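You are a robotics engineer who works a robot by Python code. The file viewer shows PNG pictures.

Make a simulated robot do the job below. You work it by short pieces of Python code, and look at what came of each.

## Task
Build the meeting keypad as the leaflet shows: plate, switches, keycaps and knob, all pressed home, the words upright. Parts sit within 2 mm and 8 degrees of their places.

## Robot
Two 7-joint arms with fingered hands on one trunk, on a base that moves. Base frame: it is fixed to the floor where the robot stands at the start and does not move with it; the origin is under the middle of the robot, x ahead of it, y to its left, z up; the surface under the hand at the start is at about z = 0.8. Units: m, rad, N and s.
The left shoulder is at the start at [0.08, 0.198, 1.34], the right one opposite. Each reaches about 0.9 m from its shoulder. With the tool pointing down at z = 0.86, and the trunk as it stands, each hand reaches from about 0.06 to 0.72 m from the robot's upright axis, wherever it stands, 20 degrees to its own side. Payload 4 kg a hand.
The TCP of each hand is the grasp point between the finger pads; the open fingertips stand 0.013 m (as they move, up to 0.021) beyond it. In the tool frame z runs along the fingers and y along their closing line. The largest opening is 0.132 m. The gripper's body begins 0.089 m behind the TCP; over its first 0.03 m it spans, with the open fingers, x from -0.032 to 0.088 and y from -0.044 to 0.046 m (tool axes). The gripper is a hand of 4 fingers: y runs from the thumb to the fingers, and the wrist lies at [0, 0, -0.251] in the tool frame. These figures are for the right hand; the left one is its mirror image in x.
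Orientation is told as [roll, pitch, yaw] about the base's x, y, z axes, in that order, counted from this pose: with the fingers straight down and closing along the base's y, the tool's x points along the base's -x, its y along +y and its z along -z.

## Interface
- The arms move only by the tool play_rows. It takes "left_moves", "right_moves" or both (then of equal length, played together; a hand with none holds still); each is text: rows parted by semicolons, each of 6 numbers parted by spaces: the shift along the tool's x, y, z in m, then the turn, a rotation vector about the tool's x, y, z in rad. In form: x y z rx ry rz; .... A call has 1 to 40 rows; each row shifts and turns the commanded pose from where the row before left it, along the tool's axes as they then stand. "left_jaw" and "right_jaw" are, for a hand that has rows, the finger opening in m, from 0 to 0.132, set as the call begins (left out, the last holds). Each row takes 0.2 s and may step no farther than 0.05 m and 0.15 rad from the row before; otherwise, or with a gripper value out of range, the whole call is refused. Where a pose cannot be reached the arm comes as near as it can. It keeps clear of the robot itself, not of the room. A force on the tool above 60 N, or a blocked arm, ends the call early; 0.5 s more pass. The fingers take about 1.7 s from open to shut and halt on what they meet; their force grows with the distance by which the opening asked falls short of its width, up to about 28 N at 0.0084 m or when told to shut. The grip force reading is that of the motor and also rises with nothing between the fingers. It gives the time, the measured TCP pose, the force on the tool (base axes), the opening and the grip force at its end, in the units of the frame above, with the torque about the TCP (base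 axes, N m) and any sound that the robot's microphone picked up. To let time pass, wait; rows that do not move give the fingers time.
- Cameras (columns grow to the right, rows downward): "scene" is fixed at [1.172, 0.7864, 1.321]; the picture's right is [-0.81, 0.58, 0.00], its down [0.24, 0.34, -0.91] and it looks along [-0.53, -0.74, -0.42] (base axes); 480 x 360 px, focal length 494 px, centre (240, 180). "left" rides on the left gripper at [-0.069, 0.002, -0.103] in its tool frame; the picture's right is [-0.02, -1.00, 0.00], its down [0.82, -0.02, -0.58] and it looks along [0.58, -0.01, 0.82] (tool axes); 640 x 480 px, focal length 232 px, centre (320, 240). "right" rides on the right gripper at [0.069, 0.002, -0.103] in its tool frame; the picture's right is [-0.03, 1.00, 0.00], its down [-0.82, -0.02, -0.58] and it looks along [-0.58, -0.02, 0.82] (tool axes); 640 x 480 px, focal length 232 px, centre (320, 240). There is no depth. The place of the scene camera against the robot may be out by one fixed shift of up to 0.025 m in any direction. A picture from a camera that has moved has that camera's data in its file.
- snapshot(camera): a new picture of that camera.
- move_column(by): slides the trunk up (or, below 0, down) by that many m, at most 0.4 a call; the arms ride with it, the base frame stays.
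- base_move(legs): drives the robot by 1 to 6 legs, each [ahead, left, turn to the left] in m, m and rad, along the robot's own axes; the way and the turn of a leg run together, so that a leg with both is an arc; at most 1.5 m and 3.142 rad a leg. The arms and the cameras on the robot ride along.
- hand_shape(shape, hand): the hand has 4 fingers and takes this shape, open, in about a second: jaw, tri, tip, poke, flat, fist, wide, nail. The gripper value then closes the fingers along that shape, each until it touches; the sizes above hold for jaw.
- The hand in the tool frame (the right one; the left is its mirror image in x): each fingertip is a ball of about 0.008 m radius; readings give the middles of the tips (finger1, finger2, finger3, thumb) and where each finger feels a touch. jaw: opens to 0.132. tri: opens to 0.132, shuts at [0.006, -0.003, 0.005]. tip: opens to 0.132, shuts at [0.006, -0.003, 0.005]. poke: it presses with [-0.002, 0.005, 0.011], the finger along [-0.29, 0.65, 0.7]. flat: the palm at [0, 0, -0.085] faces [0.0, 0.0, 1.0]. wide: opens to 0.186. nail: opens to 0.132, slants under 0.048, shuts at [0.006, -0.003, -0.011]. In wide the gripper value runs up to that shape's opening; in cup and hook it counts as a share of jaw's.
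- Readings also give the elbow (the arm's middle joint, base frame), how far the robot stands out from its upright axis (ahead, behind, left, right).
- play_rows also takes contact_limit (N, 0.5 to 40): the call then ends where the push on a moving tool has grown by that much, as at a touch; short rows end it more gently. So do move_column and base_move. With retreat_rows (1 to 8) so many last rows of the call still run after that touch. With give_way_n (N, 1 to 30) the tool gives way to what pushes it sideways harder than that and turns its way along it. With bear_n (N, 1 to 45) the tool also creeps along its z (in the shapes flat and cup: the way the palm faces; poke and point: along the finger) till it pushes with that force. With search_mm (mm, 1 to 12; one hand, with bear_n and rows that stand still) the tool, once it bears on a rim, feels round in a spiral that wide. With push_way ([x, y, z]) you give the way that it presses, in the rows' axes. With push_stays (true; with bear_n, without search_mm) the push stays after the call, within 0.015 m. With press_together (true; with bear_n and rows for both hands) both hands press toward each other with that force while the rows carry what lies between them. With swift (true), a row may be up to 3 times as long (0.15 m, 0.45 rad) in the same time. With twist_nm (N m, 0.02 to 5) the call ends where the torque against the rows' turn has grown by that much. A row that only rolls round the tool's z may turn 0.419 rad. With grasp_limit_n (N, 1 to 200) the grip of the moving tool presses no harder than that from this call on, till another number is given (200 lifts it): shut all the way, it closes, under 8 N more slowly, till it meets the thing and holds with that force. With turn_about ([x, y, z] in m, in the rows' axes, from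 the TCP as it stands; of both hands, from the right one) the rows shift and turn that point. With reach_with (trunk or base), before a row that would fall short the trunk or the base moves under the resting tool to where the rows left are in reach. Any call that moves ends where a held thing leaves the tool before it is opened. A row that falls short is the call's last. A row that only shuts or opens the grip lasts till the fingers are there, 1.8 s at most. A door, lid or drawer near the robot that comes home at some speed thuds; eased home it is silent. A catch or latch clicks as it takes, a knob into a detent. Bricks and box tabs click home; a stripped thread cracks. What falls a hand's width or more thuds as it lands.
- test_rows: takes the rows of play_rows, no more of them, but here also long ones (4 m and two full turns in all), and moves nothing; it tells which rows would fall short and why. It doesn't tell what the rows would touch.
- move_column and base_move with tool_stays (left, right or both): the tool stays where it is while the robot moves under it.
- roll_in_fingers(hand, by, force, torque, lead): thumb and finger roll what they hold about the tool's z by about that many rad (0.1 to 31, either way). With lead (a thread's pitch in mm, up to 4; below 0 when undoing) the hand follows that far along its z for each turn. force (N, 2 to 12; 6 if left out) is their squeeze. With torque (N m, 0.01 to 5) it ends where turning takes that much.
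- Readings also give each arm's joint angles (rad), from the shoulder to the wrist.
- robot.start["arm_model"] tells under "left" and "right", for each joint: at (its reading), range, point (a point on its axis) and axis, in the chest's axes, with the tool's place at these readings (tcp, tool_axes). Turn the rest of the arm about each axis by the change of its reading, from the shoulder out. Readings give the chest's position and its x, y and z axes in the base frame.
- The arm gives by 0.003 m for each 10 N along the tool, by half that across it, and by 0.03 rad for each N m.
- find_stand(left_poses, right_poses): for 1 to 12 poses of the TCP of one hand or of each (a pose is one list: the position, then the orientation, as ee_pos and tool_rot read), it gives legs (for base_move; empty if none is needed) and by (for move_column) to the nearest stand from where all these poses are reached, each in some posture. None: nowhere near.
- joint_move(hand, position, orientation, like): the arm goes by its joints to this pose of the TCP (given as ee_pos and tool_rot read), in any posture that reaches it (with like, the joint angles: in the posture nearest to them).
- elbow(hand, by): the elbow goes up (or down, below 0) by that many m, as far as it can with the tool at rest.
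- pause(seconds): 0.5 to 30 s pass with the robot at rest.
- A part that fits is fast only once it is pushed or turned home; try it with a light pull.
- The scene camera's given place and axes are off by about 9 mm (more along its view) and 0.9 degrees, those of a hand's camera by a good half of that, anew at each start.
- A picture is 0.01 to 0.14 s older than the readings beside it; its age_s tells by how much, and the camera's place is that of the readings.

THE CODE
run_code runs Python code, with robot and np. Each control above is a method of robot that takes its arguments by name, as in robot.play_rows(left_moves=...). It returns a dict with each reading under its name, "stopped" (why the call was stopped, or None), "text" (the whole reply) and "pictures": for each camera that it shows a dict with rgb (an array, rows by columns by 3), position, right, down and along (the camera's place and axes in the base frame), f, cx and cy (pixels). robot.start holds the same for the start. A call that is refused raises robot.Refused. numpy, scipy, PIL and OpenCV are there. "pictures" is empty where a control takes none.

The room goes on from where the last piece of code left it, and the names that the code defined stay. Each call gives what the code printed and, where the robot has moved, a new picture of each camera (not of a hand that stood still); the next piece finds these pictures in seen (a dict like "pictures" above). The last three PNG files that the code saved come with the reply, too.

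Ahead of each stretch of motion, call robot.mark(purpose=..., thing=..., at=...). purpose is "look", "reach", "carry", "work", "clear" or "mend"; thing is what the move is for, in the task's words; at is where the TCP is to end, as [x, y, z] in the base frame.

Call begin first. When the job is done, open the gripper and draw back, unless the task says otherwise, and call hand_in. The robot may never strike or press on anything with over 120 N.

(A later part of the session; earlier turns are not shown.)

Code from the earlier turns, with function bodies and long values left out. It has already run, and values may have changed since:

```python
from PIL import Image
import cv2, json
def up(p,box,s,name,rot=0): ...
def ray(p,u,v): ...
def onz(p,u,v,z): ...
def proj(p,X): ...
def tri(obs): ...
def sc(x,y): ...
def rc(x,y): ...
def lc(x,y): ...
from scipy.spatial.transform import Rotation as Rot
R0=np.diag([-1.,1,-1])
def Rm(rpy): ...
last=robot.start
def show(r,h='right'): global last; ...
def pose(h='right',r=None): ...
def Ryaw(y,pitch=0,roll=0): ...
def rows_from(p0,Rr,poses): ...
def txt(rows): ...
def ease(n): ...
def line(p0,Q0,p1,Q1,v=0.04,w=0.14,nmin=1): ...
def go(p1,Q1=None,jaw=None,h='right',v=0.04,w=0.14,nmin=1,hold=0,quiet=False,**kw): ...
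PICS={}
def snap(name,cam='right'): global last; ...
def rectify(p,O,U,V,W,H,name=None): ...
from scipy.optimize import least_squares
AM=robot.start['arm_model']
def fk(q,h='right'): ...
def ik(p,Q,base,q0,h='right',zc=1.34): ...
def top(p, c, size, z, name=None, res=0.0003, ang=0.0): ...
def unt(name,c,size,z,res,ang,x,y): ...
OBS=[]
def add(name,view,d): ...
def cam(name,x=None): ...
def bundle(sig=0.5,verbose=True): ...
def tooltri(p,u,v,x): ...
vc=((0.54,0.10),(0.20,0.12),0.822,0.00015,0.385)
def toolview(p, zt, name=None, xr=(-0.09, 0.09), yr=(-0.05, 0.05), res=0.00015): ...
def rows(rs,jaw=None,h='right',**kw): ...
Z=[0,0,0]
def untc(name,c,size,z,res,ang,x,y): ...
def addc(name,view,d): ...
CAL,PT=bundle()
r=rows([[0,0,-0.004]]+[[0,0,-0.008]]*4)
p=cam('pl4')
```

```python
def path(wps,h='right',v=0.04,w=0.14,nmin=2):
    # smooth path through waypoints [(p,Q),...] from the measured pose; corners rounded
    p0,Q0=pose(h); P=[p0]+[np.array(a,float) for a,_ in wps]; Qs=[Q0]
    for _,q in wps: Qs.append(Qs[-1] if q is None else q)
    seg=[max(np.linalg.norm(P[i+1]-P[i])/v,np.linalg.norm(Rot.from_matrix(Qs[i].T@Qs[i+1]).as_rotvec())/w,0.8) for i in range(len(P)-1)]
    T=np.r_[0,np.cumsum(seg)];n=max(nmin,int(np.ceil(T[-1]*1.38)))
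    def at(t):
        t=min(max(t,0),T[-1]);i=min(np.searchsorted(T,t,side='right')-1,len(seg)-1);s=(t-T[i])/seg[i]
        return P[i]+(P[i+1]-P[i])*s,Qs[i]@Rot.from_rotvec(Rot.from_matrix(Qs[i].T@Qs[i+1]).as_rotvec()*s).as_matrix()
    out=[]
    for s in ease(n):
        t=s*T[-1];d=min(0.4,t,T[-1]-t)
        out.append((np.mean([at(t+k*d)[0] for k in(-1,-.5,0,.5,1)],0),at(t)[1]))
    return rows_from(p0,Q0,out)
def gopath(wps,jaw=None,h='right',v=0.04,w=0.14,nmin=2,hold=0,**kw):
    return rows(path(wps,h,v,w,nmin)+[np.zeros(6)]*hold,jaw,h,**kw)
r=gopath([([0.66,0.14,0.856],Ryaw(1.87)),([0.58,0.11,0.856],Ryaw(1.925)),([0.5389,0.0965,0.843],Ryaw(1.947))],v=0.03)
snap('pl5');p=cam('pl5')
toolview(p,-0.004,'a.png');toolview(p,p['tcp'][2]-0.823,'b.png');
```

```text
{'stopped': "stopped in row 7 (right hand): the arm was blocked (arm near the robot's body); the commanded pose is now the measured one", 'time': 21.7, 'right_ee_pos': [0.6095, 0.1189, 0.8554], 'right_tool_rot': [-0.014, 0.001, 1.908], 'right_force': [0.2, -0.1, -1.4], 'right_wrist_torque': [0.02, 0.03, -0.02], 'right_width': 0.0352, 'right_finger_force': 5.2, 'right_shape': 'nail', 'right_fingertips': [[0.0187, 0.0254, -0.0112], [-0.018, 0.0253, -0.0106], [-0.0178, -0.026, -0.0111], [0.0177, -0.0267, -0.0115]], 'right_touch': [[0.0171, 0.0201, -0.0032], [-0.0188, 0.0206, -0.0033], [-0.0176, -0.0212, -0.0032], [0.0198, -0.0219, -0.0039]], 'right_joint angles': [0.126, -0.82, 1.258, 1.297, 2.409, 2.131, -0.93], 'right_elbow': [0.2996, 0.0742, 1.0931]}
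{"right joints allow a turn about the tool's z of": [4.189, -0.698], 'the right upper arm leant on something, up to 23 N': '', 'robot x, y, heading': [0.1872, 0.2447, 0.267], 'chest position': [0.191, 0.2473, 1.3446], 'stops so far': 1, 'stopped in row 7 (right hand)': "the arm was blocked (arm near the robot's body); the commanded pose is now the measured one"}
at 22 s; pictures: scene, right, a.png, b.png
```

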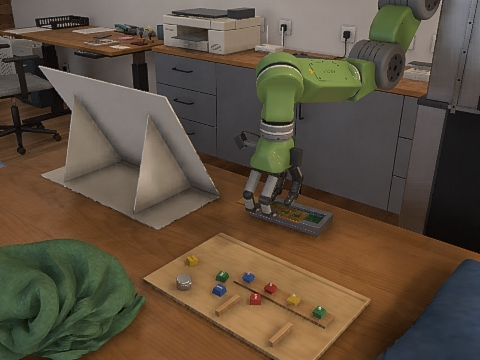

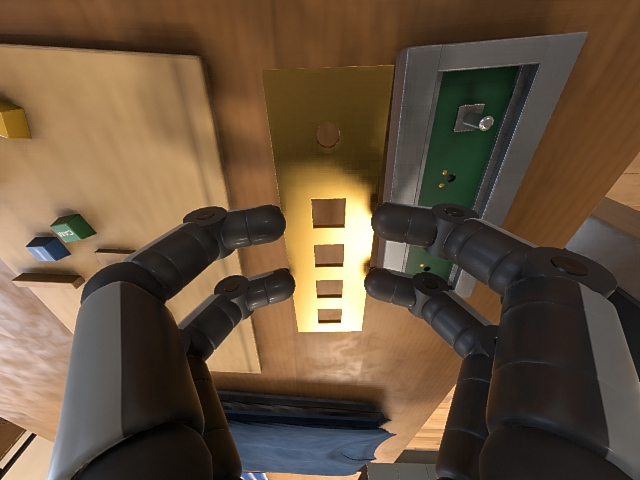

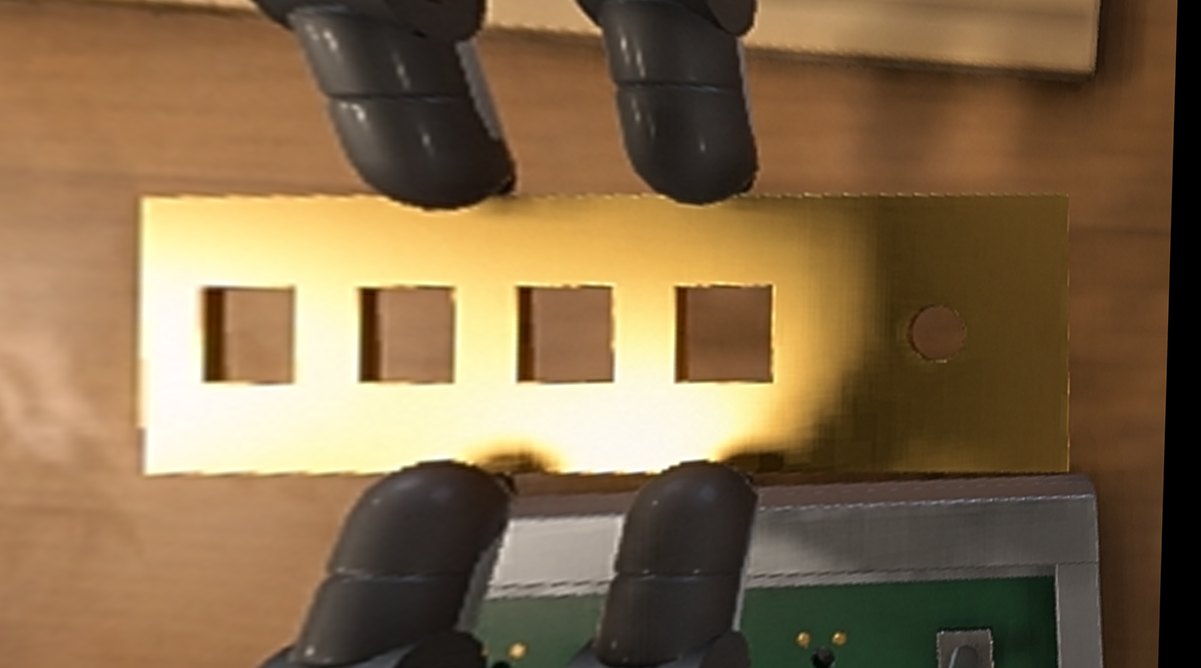

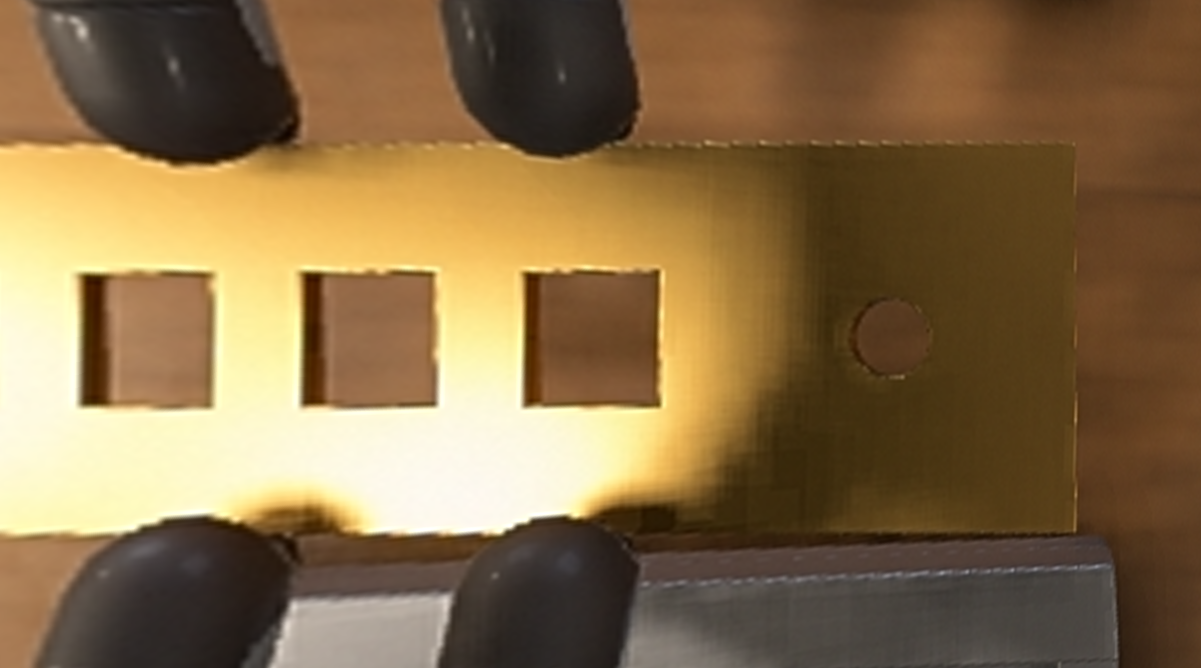

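```python
print(last['text'])
for n,p in PICS.items():
    if 'tcp' in p and not n.startswith('left'):
        Q=Rm(p['rot']);print(n,Q.T@(np.array(p['position'])-p['tcp']),Q.T@np.array(p['along']),Q.T@np.array(p['right']))
base=last['robot x, y, heading']
def ik2(p,Q,base,q0,j2,zc=1.345):
    Rb=Rot.from_euler('z',base[2]).as_matrix()
    pc=Rb.T@(np.array(p)-[base[0]+0.004,base[1]+0.003,zc]);Qc=Rb.T@Q
    rg=np.array(AM['right']['range'])
    def f(q):
        a,b,_=fk(q)
        return np.r_[(a-pc)*10,Rot.from_matrix(Qc.T@b).as_rotvec(),0.1*(q[1]-j2)]
    s=least_squares(f,np.clip(q0,rg[:,0]+.031,rg[:,1]-.031),bounds=(rg[:,0]+.03,rg[:,1]-.03))
    return s.x,np.linalg.norm(s.fun[:6]),fk(s.x)[2][3][2]+zc
q0=np.array(last['right_joint angles'])
for P in [[0.6095,0.1189,0.8554],[0.539,0.0965,0.83],[0.515,0.16,0.83]]:
    for j2 in [-0.82,-0.7,-0.6,-0.5,-0.4,-0.3,-0.1]:
        q,e,ez=ik2(P,Ryaw(1.95),base,q0,j2);print(P,np.round(q,2),round(e,3),round(ez,3))
p0,Q0=pose()
t=robot.test_rows(right_moves=txt(path([([0.5389,0.0965,0.843],Ryaw(1.947))])));print(t['text'])
```

```text
time: 21.7
left_ee_pos: [0.5134, 0.6676, 1.0084]
left_tool_rot: [-0.001, 0.003, 0.265]
left_force: [-0.6, -0.4, 0.1]
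left_wrist_torque: [-0.04, 0.01, -0.04]
left_width: 0.1317
left_finger_force: 0.1
left_shape: jaw
left_fingertips: [[-0.0181, 0.0741, 0.0056], [0.0175, 0.0739, 0.0049], [0.0182, -0.0742, 0.0045], [-0.0186, -0.074, 0.0051]]
left_joint angles: [0.347, -0.569, 1.634, 0.979, 1.234, -2.796, 2.457]
left_elbow: [0.274, 0.5005, 1.1531]
right_ee_pos: [0.6095, 0.1189, 0.8554]
right_tool_rot: [-0.014, 0.001, 1.908]
right_force: [0.2, -0.1, -1.4]
right_wrist_torque: [0.02, 0.03, -0.02]
right_width: 0.0352
right_finger_force: 5.2
right_shape: nail
right_fingertips: [[0.0187, 0.0254, -0.0112], [-0.018, 0.0253, -0.0106], [-0.0178, -0.026, -0.0111], [0.0177, -0.0267, -0.0115]]
right_touch: [[0.0171, 0.0201, -0.0032], [-0.0188, 0.0206, -0.0033], [-0.0176, -0.0212, -0.0032], [0.0198, -0.0219, -0.0039]]
right_joint angles: [0.126, -0.82, 1.258, 1.297, 2.409, 2.131, -0.93]
right_elbow: [0.2996, 0.0742, 1.0931]
right joints allow a turn about the tool's z of: [4.189, -0.698]
the right upper arm leant on something, up to 23 N
trunk travel left (down, up): [-0.754, 0.086]
robot x, y, heading: [0.1872, 0.2447, 0.267]
stands out: [0.518, 0.275, 0.404, 0.329]
chest position: [0.191, 0.2473, 1.3446]
chest axes: [[0.9651, 0.262, -0.0024], [-0.262, 0.9651, 0.0], [0.0023, 0.0007, 1.0]]
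stops so far: 1
stopped in row 7 (right hand): the arm was blocked (arm near the robot's body); the commanded pose is now the measured one
right0 [ 0.0694  0.0018 -0.1031] [-0.5764 -0.014   0.817 ] [-0.0242  0.9997 -0.0001]
leaf [ 0.0676  0.0032 -0.1047] [-0.5769 -0.014   0.8167] [-0.0236  0.9997  0.0005]
leaf2 [ 0.0699  0.0024 -0.1023] [-0.5771 -0.0141  0.8167] [-0.0255  0.9996 -0.0008]
tray1 [ 0.0697  0.0034 -0.1028] [-0.5802 -0.0158  0.8143] [-0.0267  0.9997  0.0005]
tray2 [ 0.0685  0.0023 -0.1036] [-0.577  -0.0149  0.8167] [-0.0259  0.9997 -0.0001]
tray3 [ 0.0689  0.0007 -0.1029] [-0.5785 -0.0154  0.8155] [-0.0258  0.9996  0.0006]
pl1 [ 0.0689  0.0022 -0.1046] [-0.5761 -0.0153  0.8172] [-0.0251  0.9997  0.0011]
pl2 [ 0.07    0.0037 -0.102 ] [-0.5777 -0.018   0.8161] [-0.0251  0.9997  0.0043]
pl3 [ 0.0686  0.0011 -0.1028] [-0.5787 -0.017   0.8154] [-0.0257  0.9996  0.0025]
pl4 [ 0.069   0.0013 -0.1042] [-0.5772 -0.0151  0.8164] [-0.0239  0.9998  0.0016]
pl5 [ 0.0694  0.0016 -0.1035] [-0.5767 -0.0147  0.8169] [-0.026   0.9996 -0.0005]
[0.6095, 0.1189, 0.8554] [ 0.12 -0.82  1.3   1.23  2.41  2.12 -0.97] 0.0 1.099
[0.6095, 0.1189, 0.8554] [ 0.12 -0.7   1.09  1.4   2.33  2.25 -1.04] 0.0 1.075
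[0.6095, 0.1189, 0.8554] [ 0.12 -0.6   0.91  1.53  2.27  2.35 -1.11] 0.0 1.058
[0.6095, 0.1189, 0.8554] [ 0.12 -0.5   0.74  1.66  2.2   2.44 -1.17] 0.0 1.043
[0.6095, 0.1189, 0.8554] [ 0.12 -0.4   0.56  1.78  2.14  2.52 -1.24] 0.0 1.03
[0.6095, 0.1189, 0.8554] [ 0.12 -0.3   0.38  1.89  2.08  2.6  -1.3 ] 0.0 1.02
[0.6095, 0.1189, 0.8554] [ 0.12 -0.1   0.01  2.11  1.98  2.71 -1.4 ] 0.0 1.008
[0.539, 0.0965, 0.83] [ 0.18 -0.82  0.83  1.74  2.38  2.18 -1.05] 0.0 1.063
[0.539, 0.0965, 0.83] [ 0.18 -0.7   0.63  1.87  2.32  2.26 -1.11] 0.0 1.047
[0.539, 0.0965, 0.83] [ 0.18 -0.6   0.46  1.97  2.28  2.33 -1.15] 0.0 1.035
[0.539, 0.0965, 0.83] [ 0.18 -0.5   0.29  2.08  2.24  2.38 -1.19] 0.0 1.026
[0.539, 0.0965, 0.83] [ 0.18 -0.4   0.11  2.18  2.21  2.43 -1.22] 0.0 1.019
[0.539, 0.0965, 0.83] [ 0.18 -0.3  -0.08  2.28  2.19  2.45 -1.24] 0.0 1.015
[0.539, 0.0965, 0.83] [ 0.18 -0.13 -0.42  2.45  2.2   2.44 -1.23] 0.0 1.017
[0.515, 0.16, 0.83] [-0.13 -0.82  0.78  1.79  2.37  2.19 -0.75] 0.0 1.061
[0.515, 0.16, 0.83] [-0.13 -0.7   0.59  1.92  2.32  2.27 -0.8 ] 0.0 1.046
[0.515, 0.16, 0.83] [-0.13 -0.6   0.42  2.02  2.28  2.33 -0.84] 0.0 1.035
[0.515, 0.16, 0.83] [-0.13 -0.5   0.24  2.13  2.24  2.38 -0.88] 0.0 1.026
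[0.515, 0.16, 0.83] [-0.13 -0.4   0.06  2.23  2.22  2.42 -0.9 ] 0.0 1.02
[0.515, 0.16, 0.83] [-0.13 -0.3  -0.13  2.33  2.2   2.44 -0.92] 0.0 1.017
[0.515, 0.16, 0.83] [-0.13 -0.15 -0.42  2.47  2.21  2.43 -0.91] 0.0 1.019
every row is in reach
right fingertips at the last pose, as now bent (base frame): [[0.521, 0.071, 0.854], [0.507, 0.105, 0.854], [0.555, 0.123, 0.854], [0.569, 0.09, 0.854]]
at 22 s; pictures: scene
```

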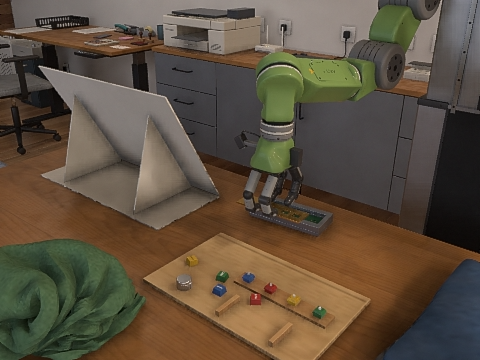

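```python
robot.mark(purpose='mend',thing='plate',at=[0.6095,0.1189,0.8554])
r=robot.elbow(hand='right',by=-0.075);show(r)
```

```text
{'stopped': None, 'time': 22.9, 'right_ee_pos': [0.6086, 0.1197, 0.8548], 'right_tool_rot': [-0.014, 0.001, 1.908], 'right_force': [0.5, 0.5, -0.8], 'right_wrist_torque': [-0.01, -0.02, -0.01], 'right_width': 0.0352, 'right_finger_force': 4.9, 'right_shape': 'nail', 'right_fingertips': [[0.0187, 0.0254, -0.0112], [-0.018, 0.0253, -0.0106], [-0.0178, -0.026, -0.0111], [0.0177, -0.0267, -0.0115]], 'right_touch': [[0.017, 0.0196, -0.0033], [-0.0191, 0.021, -0.003], [-0.0182, -0.0213, -0.003], [0.0191, -0.0219, -0.0041]], 'right_joint angles': [0.124, -0.813, 1.248, 1.312, 2.396, 2.15, -0.941], 'right_elbow': [0.2987, 0.0732, 1.0887]}
{'robot x, y, heading': [0.1872, 0.2447, 0.267], 'chest position': [0.1904, 0.2471, 1.3416], 'stops so far': 1}
at 23 s; pictures: scene
```

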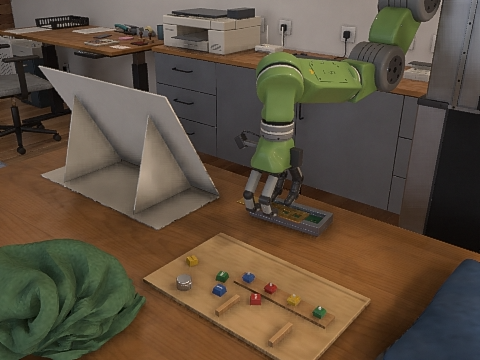

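```python
print(r['text'][-900:])
up(seen['scene'],(240,0,480,180),5,'a.png')
for dz in [0]:
    t=robot.test_rows(right_moves=txt(rows_from(*pose(),[(np.array([0.5389,0.0965,0.83]),Ryaw(1.947))])));print(t['text'])
print(robot.find_stand(right_poses=[[0.539,0.0965,0.83,0,0,1.95],[0.515,0.16,0.83,0,0,1.95],[0.85,0.19,0.82,0,0,1.95]])['text'])
```

```text
2.803, 2.464]
left_elbow: [0.2747, 0.5023, 1.1507]
right_ee_pos: [0.6086, 0.1197, 0.8548]
right_tool_rot: [-0.014, 0.001, 1.908]
right_force: [0.5, 0.5, -0.8]
right_wrist_torque: [-0.01, -0.02, -0.01]
right_width: 0.0352
right_finger_force: 4.9
right_shape: nail
right_fingertips: [[0.0187, 0.0254, -0.0112], [-0.018, 0.0253, -0.0106], [-0.0178, -0.026, -0.0111], [0.0177, -0.0267, -0.0115]]
right_touch: [[0.017, 0.0196, -0.0033], [-0.0191, 0.021, -0.003], [-0.0182, -0.0213, -0.003], [0.0191, -0.0219, -0.0041]]
right_joint angles: [0.124, -0.813, 1.248, 1.312, 2.396, 2.15, -0.941]
right_elbow: [0.2987, 0.0732, 1.0887]
trunk travel left (down, up): [-0.754, 0.086]
robot x, y, heading: [0.1872, 0.2447, 0.267]
stands out: [0.517, 0.275, 0.405, 0.328]
chest position: [0.1904, 0.2471, 1.3416]
chest axes: [[0.965, 0.2621, -0.0013], [-0.2621, 0.965, -0.0001], [0.0012, 0.0005, 1.0]]
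stops so far: 1
every row is in reach
right fingertips at the last pose, as now bent (base frame): [[0.521, 0.07, 0.841], [0.508, 0.104, 0.841], [0.556, 0.123, 0.842], [0.57, 0.089, 0.842]]
legs: [[0.075, -0.075, 0.0]]
by: -0.1
at 23 s; pictures: scene, a.png
```

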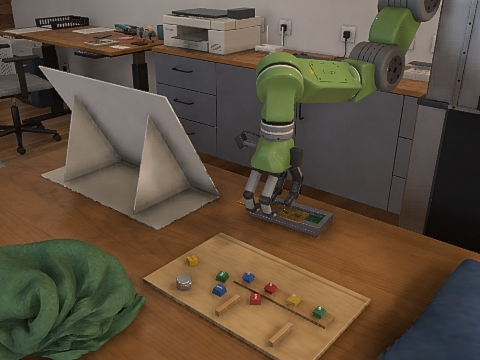

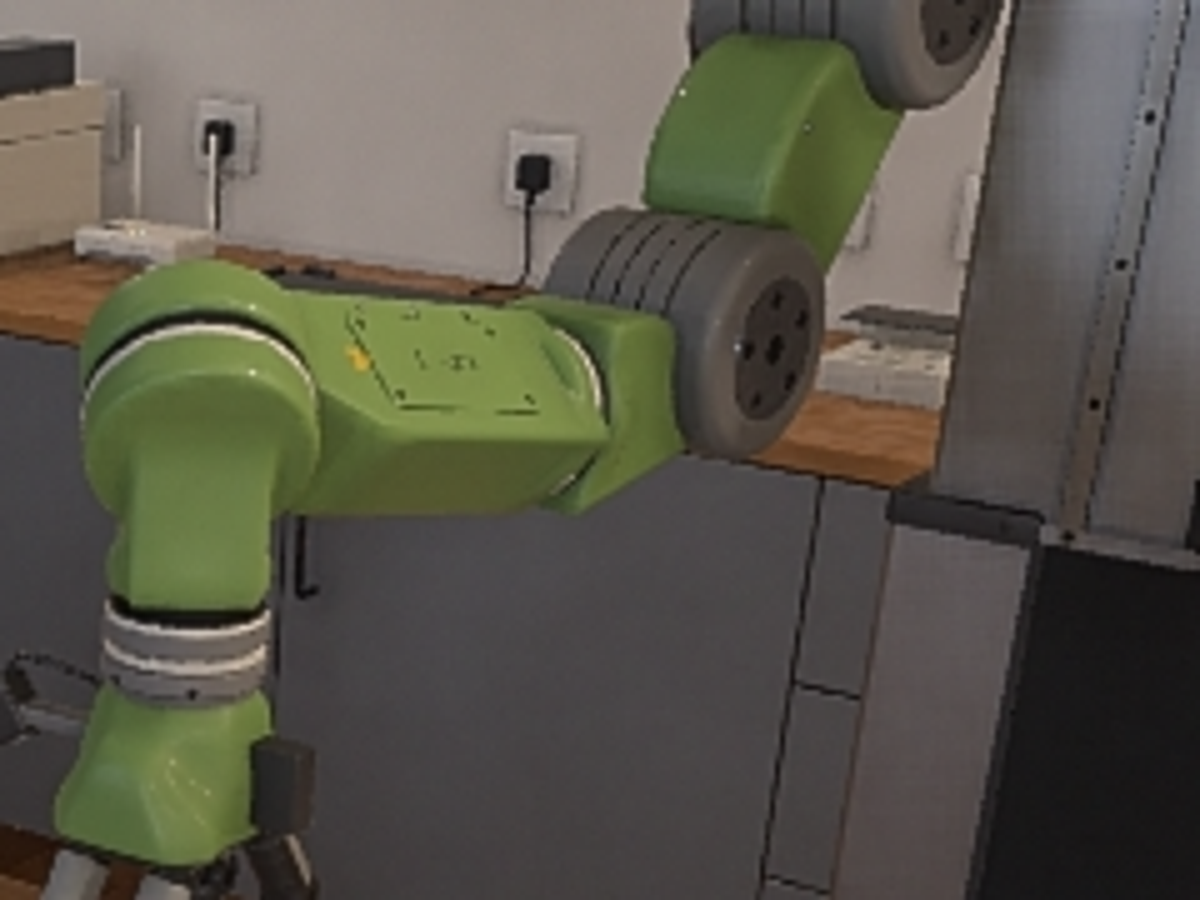

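```python
q0=np.array(last['right_joint angles'])
Rb=Rot.from_euler('z',base[2]).as_matrix();cb=np.array([base[0]+0.004,base[1]+0.003,1.345])
for P,j2 in [([0.539,0.0965,0.87],-0.45),([0.539,0.0965,0.86],-0.5),([0.56,0.104,0.87],-0.4),([0.609,0.119,0.87],-0.2)]:
    q1,e,ez=ik2(P,Ryaw(1.947),base,q0,j2);print(P,np.round(q1,3),e,ez)
    for s in np.linspace(0,1,6):
        a,b,_=fk(q0+(q1-q0)*s);print('   ',Rb@a+cb,Rot.from_matrix(Rb@b@R0).as_euler('xyz'))
```

```text
[0.539, 0.0965, 0.87] [ 0.178 -0.45   0.261  2.204  1.98   2.713 -1.448] 5.875911525009359e-11 1.0221050141878034
    [0.6077 0.1189 0.86  ] [-0.0176  0.0016  1.9085]
    [0.5942 0.1106 0.856 ] [0.0005 0.0112 1.9262]
    [0.58   0.1042 0.8549] [0.0126 0.015  1.9381]
    [0.5657 0.0998 0.8568] [0.0172 0.0138 1.9449]
    [0.5518 0.0972 0.8618] [0.0133 0.0084 1.9475]
    [0.539  0.0965 0.87  ] [ 0.    -0.     1.947]
[0.539, 0.0965, 0.86] [ 0.178 -0.5    0.329  2.139  2.084  2.59  -1.343] 1.0312850435321382e-10 1.0260311478502953
    [0.6077 0.1189 0.86  ] [-0.0176  0.0016  1.9085]
    [0.5949 0.112  0.8545] [-0.0057  0.0075  1.9223]
    [0.5813 0.1063 0.8517] [0.0027 0.0099 1.9327]
    [0.5671 0.1017 0.8516] [0.0068 0.0092 1.94  ]
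    [0.5529 0.0985 0.8544] [0.006  0.0057 1.9446]
    [0.539  0.0965 0.86  ] [-0.    -0.     1.947]
[0.56, 0.104, 0.87] [ 0.155 -0.4    0.297  2.126  1.958  2.738 -1.447] 2.5827766734176747e-13 1.0196625585250811
    [0.6077 0.1189 0.86  ] [-0.0176  0.0016  1.9085]
    [0.5974 0.1121 0.8569] [0.002  0.012  1.9271]
    [0.5871 0.1072 0.8563] [0.0149 0.0162 1.9393]
    [0.5772 0.1042 0.8583] [0.0195 0.015  1.946 ]
    [0.568  0.1032 0.8628] [0.0149 0.0093 1.9481]
    [0.56  0.104 0.87 ] [ 0.    -0.     1.947]
[0.609, 0.119, 0.87] [ 0.123 -0.2    0.22   2.025  1.893  2.81  -1.48 ] 2.1000147302494918e-15 1.0134293583455118
    [0.6077 0.1189 0.86  ] [-0.0176  0.0016  1.9085]
    [0.6047 0.1141 0.8561] [0.0067 0.0146 1.9298]
    [0.6032 0.1117 0.855 ] [0.0223 0.0199 1.943 ]
    [0.6032 0.1118 0.857 ] [0.0273 0.0184 1.9492]
    [0.6051 0.1144 0.8619] [0.0202 0.0114 1.9499]
    [0.609 0.119 0.87 ] [ 0.    -0.     1.947]
at 23 s; pictures: none, as the robot has not moved
```

```python
robot.mark(purpose='carry',thing='plate',at=[0.539,0.0965,0.868])
q1,e,ez=ik2([0.539,0.0965,0.868],Ryaw(1.947),base,q0,-0.45)
try:
    r=robot.joint_move(hand='right',position=[0.539,0.0965,0.868],orientation=[0,0,1.947],like=[float(v) for v in q1]);show(r)
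except robot.Refused as e: print('refused',e)
snap('pl6');p=cam('pl6')
toolview(p,-0.004,'a.png');toolview(p,p['tcp'][2]-0.823,'b.png');
```

```text
refused it found no way there; nothing moved
at 23 s; pictures: scene, a.png, b.png
```

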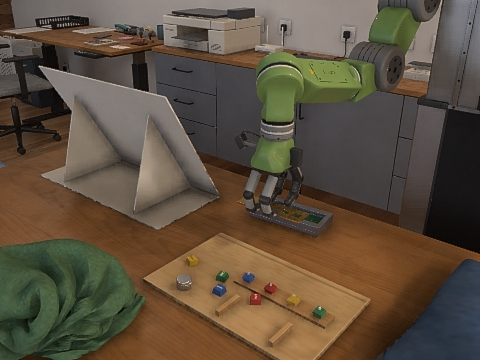

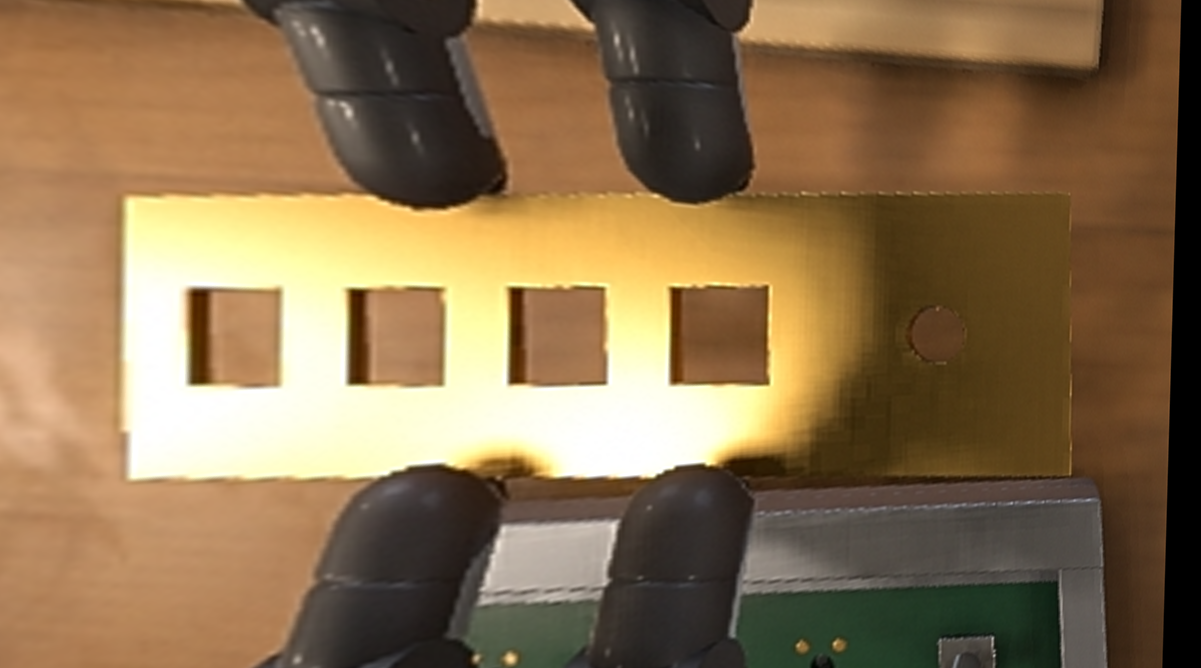

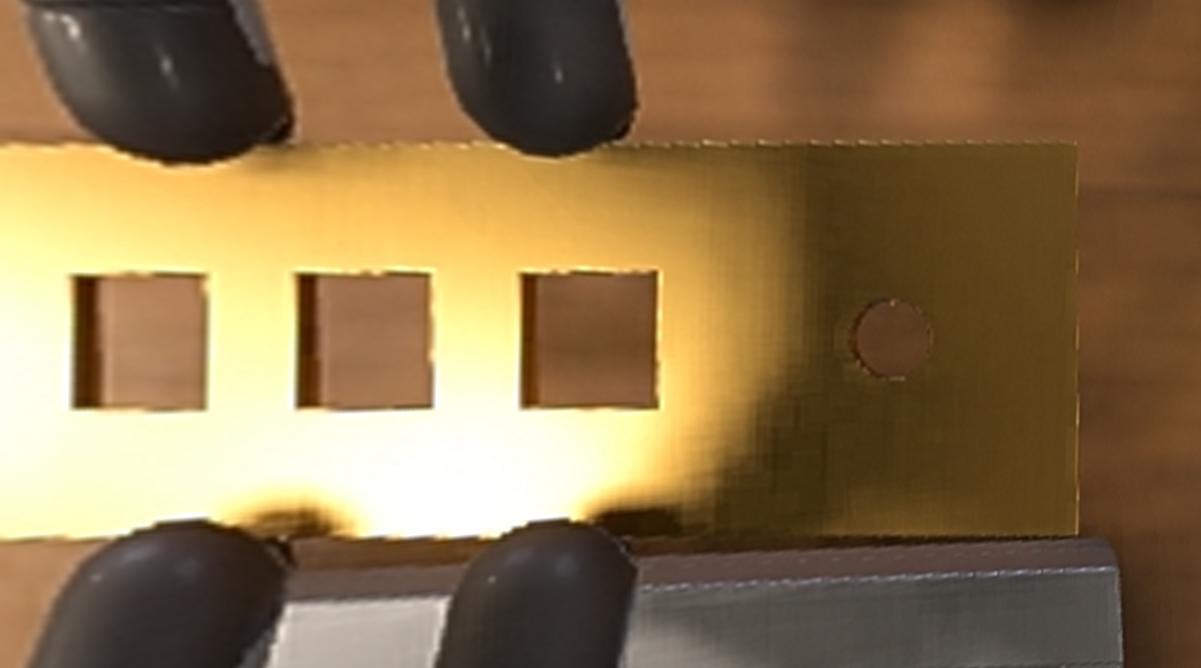

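```python
done=False
for P,j2 in [([0.539,0.0965,0.86],-0.58),([0.56,0.104,0.862],-0.48),([0.58,0.11,0.865],-0.42),([0.609,0.119,0.865],-0.3)]:
    q1,e,ez=ik2(P,Ryaw(1.947),base,q0,j2)
    try:
        robot.mark(purpose='carry',thing='plate',at=P)
        r=robot.joint_move(hand='right',position=P,orientation=[0,0,1.947],like=[float(v) for v in q1]);show(r);done=True;break
    except robot.Refused as e: print(P,'refused',e)
```

```text
{'stopped': None, 'time': 24.7, 'right_ee_pos': [0.5397, 0.0961, 0.8611], 'right_tool_rot': [-0.003, 0.001, 1.946], 'right_force': [0.4, 0.5, -1.8], 'right_wrist_torque': [-0.02, -0.02, 0.01], 'right_width': 0.0352, 'right_finger_force': 4.6, 'right_shape': 'nail', 'right_fingertips': [[0.0187, 0.0254, -0.0112], [-0.018, 0.0253, -0.0106], [-0.0178, -0.026, -0.0111], [0.0177, -0.0267, -0.0115]], 'right_touch': [[0.0172, 0.0201, -0.003], [-0.0186, 0.0208, -0.0038], [-0.017, -0.0197, -0.0033], [0.0197, -0.022, -0.004]], 'right_joint angles': [0.178, -0.62, 0.531, 2.04, 2.131, 2.536, -1.3], 'right_elbow': [0.241, 0.0688, 1.0351]}
{'robot x, y, heading': [0.1872, 0.2447, 0.267], 'chest position': [0.1899, 0.247, 1.3384], 'stops so far': 1}
at 25 s; pictures: scene, right
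```

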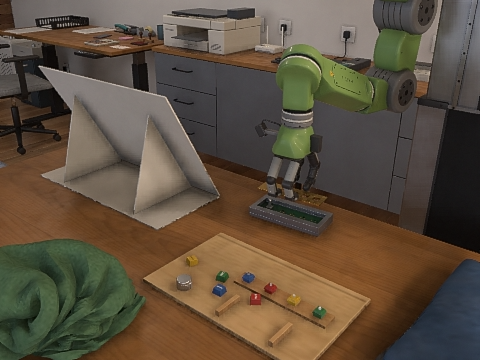

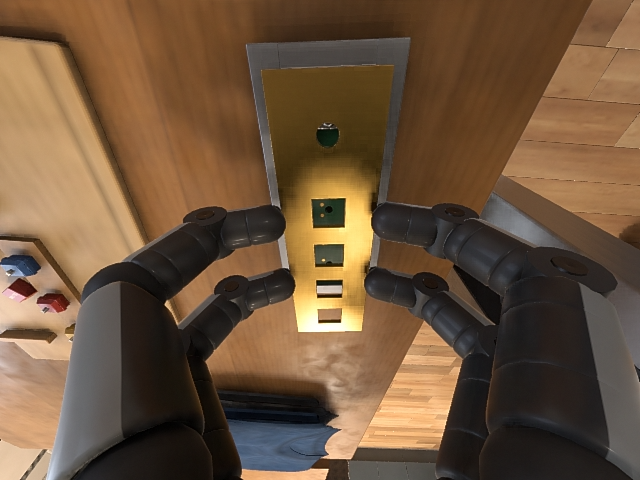

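```python
snap('pl7')
def mount():
    ps=[];Ms=[]
    for n,p in PICS.items():
        if 'tcp' in p and not n.startswith('left') and n!='leaf2':
            q=cam(n);Q=Rm(p['rot']);ps.append(Q.T@(q['position']-p['tcp']));Ms.append(Q.T@np.array([q['right'],q['down'],q['along']]).T)
    return np.mean(ps,0),Rot.from_matrix(np.array(Ms)).mean().as_matrix(),q['f']
MP,MR,MF=mount();print(MP,MR,MF)
def tcam(n):
    p=PICS[n] if isinstance(n,str) else n
    return dict(rgb=p['rgb'],position=MP,right=MR[:,0],down=MR[:,1],along=MR[:,2],f=MF,cx=320.,cy=240.,tcp=np.zeros(3))
def fused(n):
    p=PICS[n];q=cam(n)
    Q1=Rm(p['rot']);Q2=np.array([q['right'],q['down'],q['along']]).T@MR.T
    Q=Rot.from_matrix(np.array([Q1,Q2])).mean().as_matrix()
    return 0.5*(p['tcp']+q['position']-Q@MP),Q
def wcam(n):
    t,Q=fused(n);c=tcam(n)
    for k in('right','down','along'): c[k]=Q@c[k]
    c['position']=t+Q@MP;c['tcp']=t;c['Q']=Q
    return c
def tv(n,zt,name=None,xr=(-0.09,0.09),yr=(-0.05,0.05),res=0.00015):
    return rectify(tcam(n),[xr[0],yr[0],zt],[xr[1]-xr[0],0,0],[0,yr[1]-yr[0],0],int(round((xr[1]-xr[0])/res))+1,int(round((yr[1]-yr[0])/res))+1,name)
def overlay(c,segs,box,s,name=None,col=(0,255,255)):
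    im=np.array(Image.fromarray(c['rgb']).crop(box).resize((int((box[2]-box[0])*s),int((box[3]-box[1])*s)),Image.BICUBIC))
    for sg in segs:
        q=(proj(c,np.array(sg))-box[:2])*s-0.5
        cv2.polylines(im,[np.round(q*16).astype(np.int32)],False,col,1,cv2.LINE_AA,4)
    if name: Image.fromarray(im).save(name)
    return im
def rect(cx,cy,w,h,z): return np.array([[cx-w/2,cy-h/2,z],[cx+w/2,cy-h/2,z],[cx+w/2,cy+h/2,z],[cx-w/2,cy+h/2,z],[cx-w/2,cy-h/2,z]])
def circ(cx,cy,r,z,n=24): a=np.linspace(0,2*np.pi,n+1);return np.c_[cx+r*np.cos(a),cy+r*np.sin(a),np.full(n+1,z)]
t,Q=fused('pl7');print(t)
tv('pl7',t[2]-0.823,'a.png',yr=(-0.06,0.06));tv('pl7',-0.004,'b.png');
```

```text
[ 0.0672 -0.0014 -0.0941] [[-0.027  -0.8188 -0.5735]
 [ 0.9996 -0.0172 -0.0224]
 [ 0.0085 -0.5739  0.8189]] 231.75435111741606
[0.5397 0.0965 0.8606]
at 25 s; pictures: a.png, b.png
```

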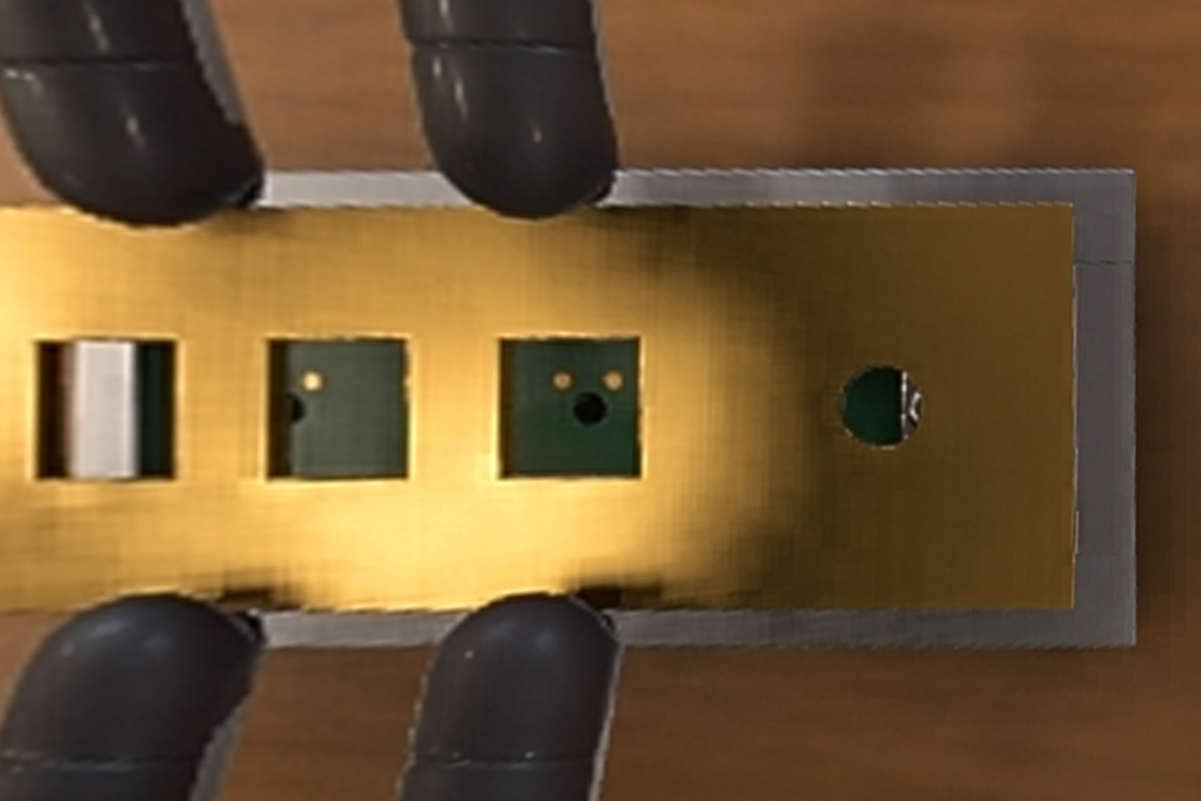

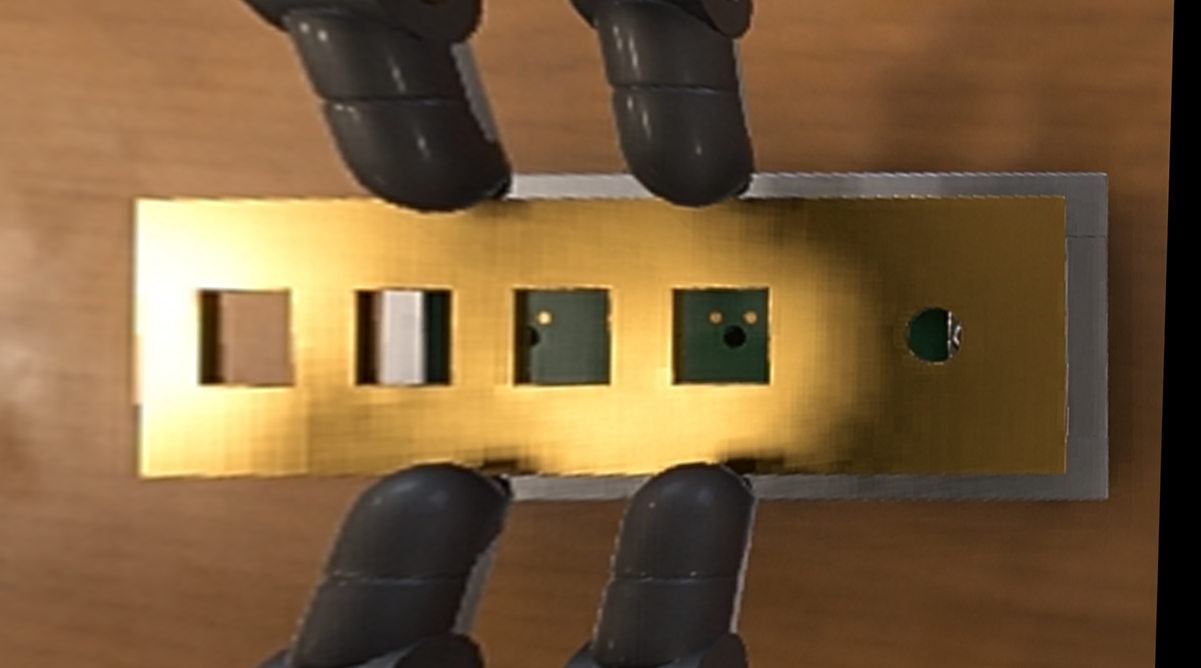

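```python
robot.mark(purpose='carry',thing='plate',at=[0.5388,0.096,0.822])
r=rows([[0.0001,0.0003,0.006],[0.0002,0.0003,0.009],[0.0001,0.0003,0.007],[0,0,0.004]])
snap('pl8');t,Q=fused('pl8');print(t)
tv('pl8',t[2]-0.823,'a.png',yr=(-0.06,0.06));
up(PICS['pl8'],(230,20,430,180),6,'b.png')
```

```text
{'stopped': None, 'time': 25.8, 'right_ee_pos': [0.5393, 0.0956, 0.8336], 'right_tool_rot': [-0.001, 0.0, 1.947], 'right_force': [-0.7, -0.3, -1.6], 'right_wrist_torque': [0.01, 0.02, -0.02], 'right_width': 0.0352, 'right_finger_force': 4.7, 'right_shape': 'nail', 'right_fingertips': [[0.0187, 0.0254, -0.0112], [-0.018, 0.0253, -0.0106], [-0.0178, -0.026, -0.0111], [0.0177, -0.0267, -0.0115]], 'right_touch': [[0.017, 0.0198, -0.0025], [-0.0193, 0.0211, -0.0028], [-0.0173, -0.0212, -0.0021], [0.0186, -0.0223, -0.004]], 'right_joint angles': [0.183, -0.578, 0.428, 2.028, 2.236, 2.396, -1.201], 'right_elbow': [0.2387, 0.0697, 1.0262]}
{"right joints allow a turn about the tool's z of": [4.189, -1.571], 'robot x, y, heading': [0.1872, 0.2447, 0.267], 'chest position': [0.1898, 0.247, 1.3383], 'stops so far': 1}
[0.5398 0.0963 0.8334]
at 26 s; pictures: scene, right, a.png, b.png
```

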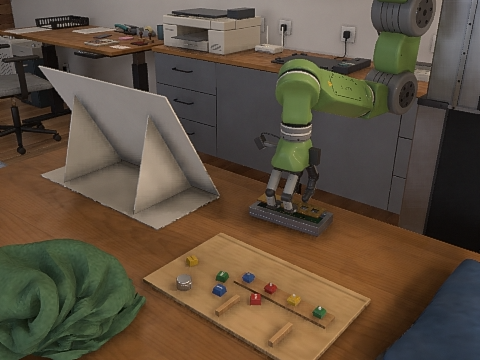

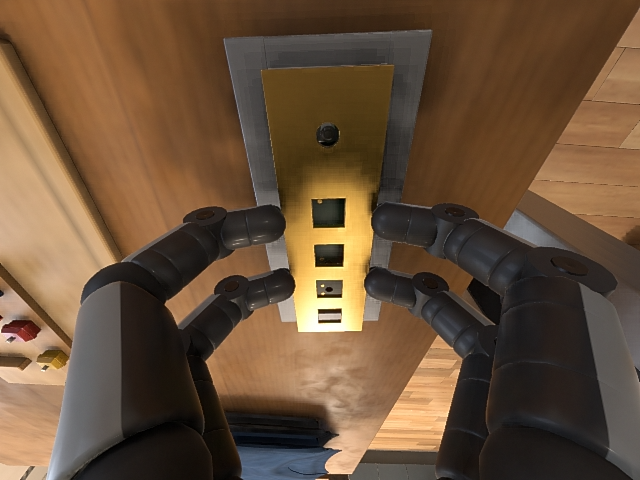

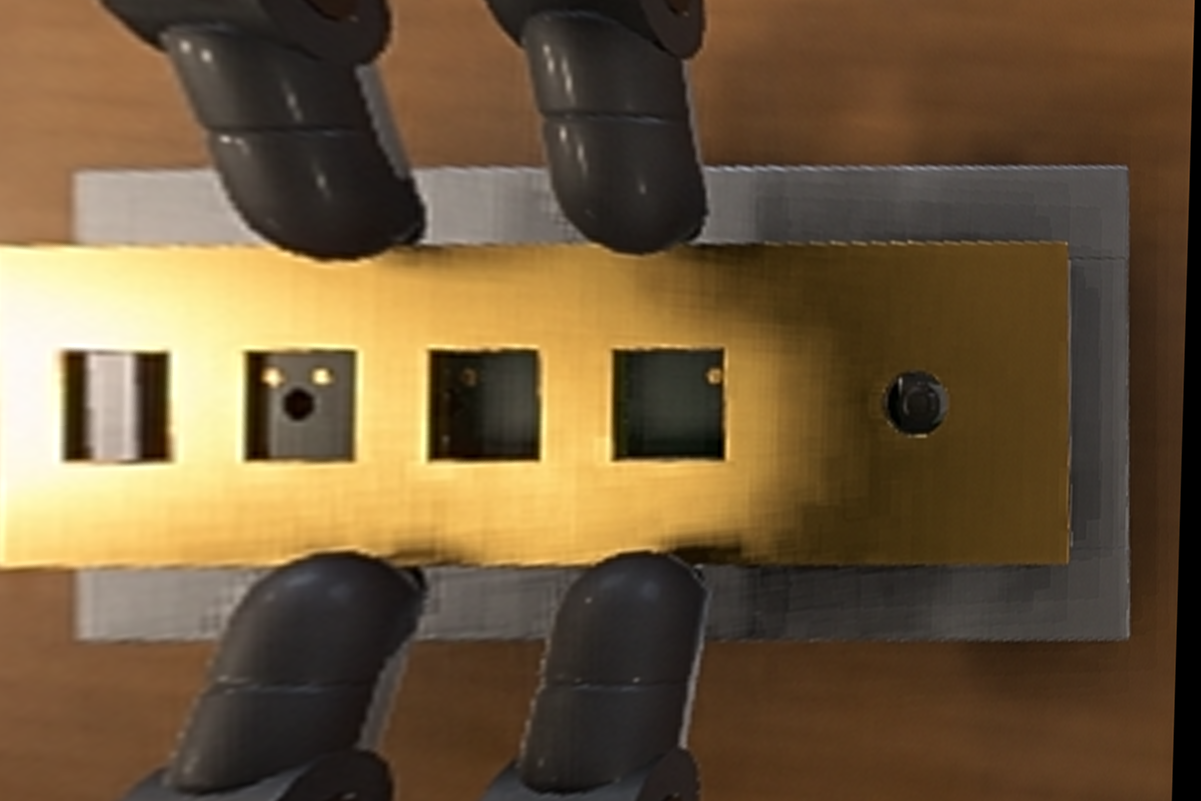

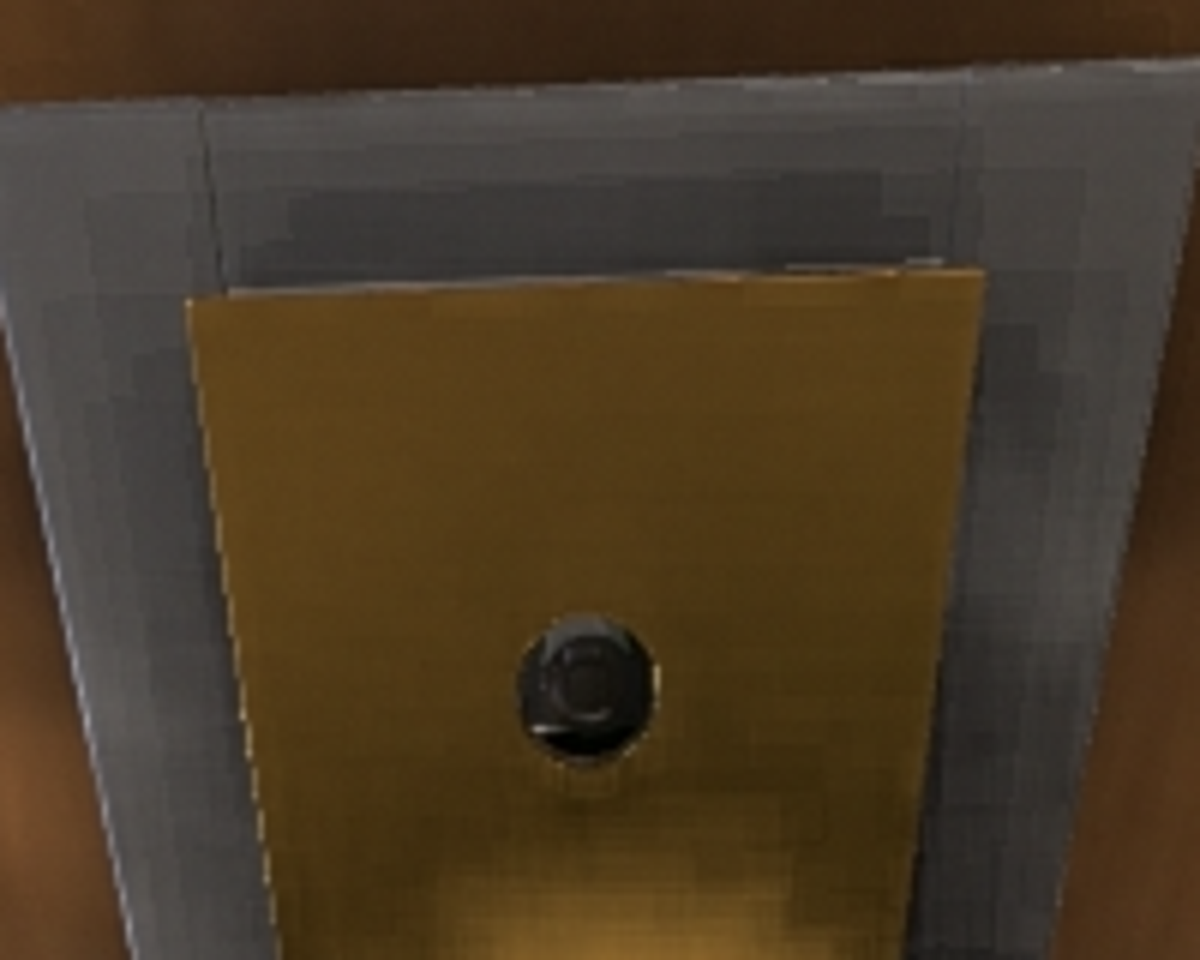

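```python
r=rows([[0,0.0002,0.004],[0,0.0001,0.004],[0,0,0.003],[0,0,0.002],[0,0,0.0015],[0,0,0.001]],contact_limit=2.0)
snap('pl9');t,Q=fused('pl9');print(t)
tv('pl9',-0.002,'a.png',yr=(-0.06,0.06));
up(PICS['pl9'],(210,20,450,350),4,'b.png')
```

```text
{'stopped': "stopped in row 6 (right hand): the force on the tool changed by as much as was asked; the commanded pose now lies on the row's line, as far along as the tool got", 'time': 27.4, 'right_ee_pos': [0.5381, 0.0953, 0.8217], 'right_tool_rot': [-0.003, 0.0, 1.947], 'right_force': [0.2, -0.3, -1.6], 'right_wrist_torque': [-0.01, 0.0, -0.01], 'right_width': 0.0352, 'right_finger_force': 5.0, 'right_shape': 'nail', 'right_fingertips': [[0.0175, 0.0245, -0.0106], [-0.018, 0.0253, -0.0106], [-0.0183, -0.0249, -0.01], [0.0179, -0.0272, -0.0097]], 'right_touch': [[0.0173, 0.0199, -0.003], [-0.0188, 0.02, -0.0037], [-0.0163, -0.0216, -0.0025], [0.02, -0.0221, -0.0023]], 'right_joint angles': [0.182, -0.569, 0.389, 2.023, 2.279, 2.332, -1.154], 'right_elbow': [0.2332, 0.0696, 1.0259]}
{"right joints allow a turn about the tool's z of": [4.189, -1.745], 'robot x, y, heading': [0.1872, 0.2447, 0.267], 'chest position': [0.1899, 0.2469, 1.3383], 'stops so far': 1, 'stopped in row 6 (right hand)': "the force on the tool changed by as much as was asked; the commanded pose now lies on the row's line, as far along as the tool got"}
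[0.538 0.096 0.822]
at 27 s; pictures: scene, right, a.png, b.png
```

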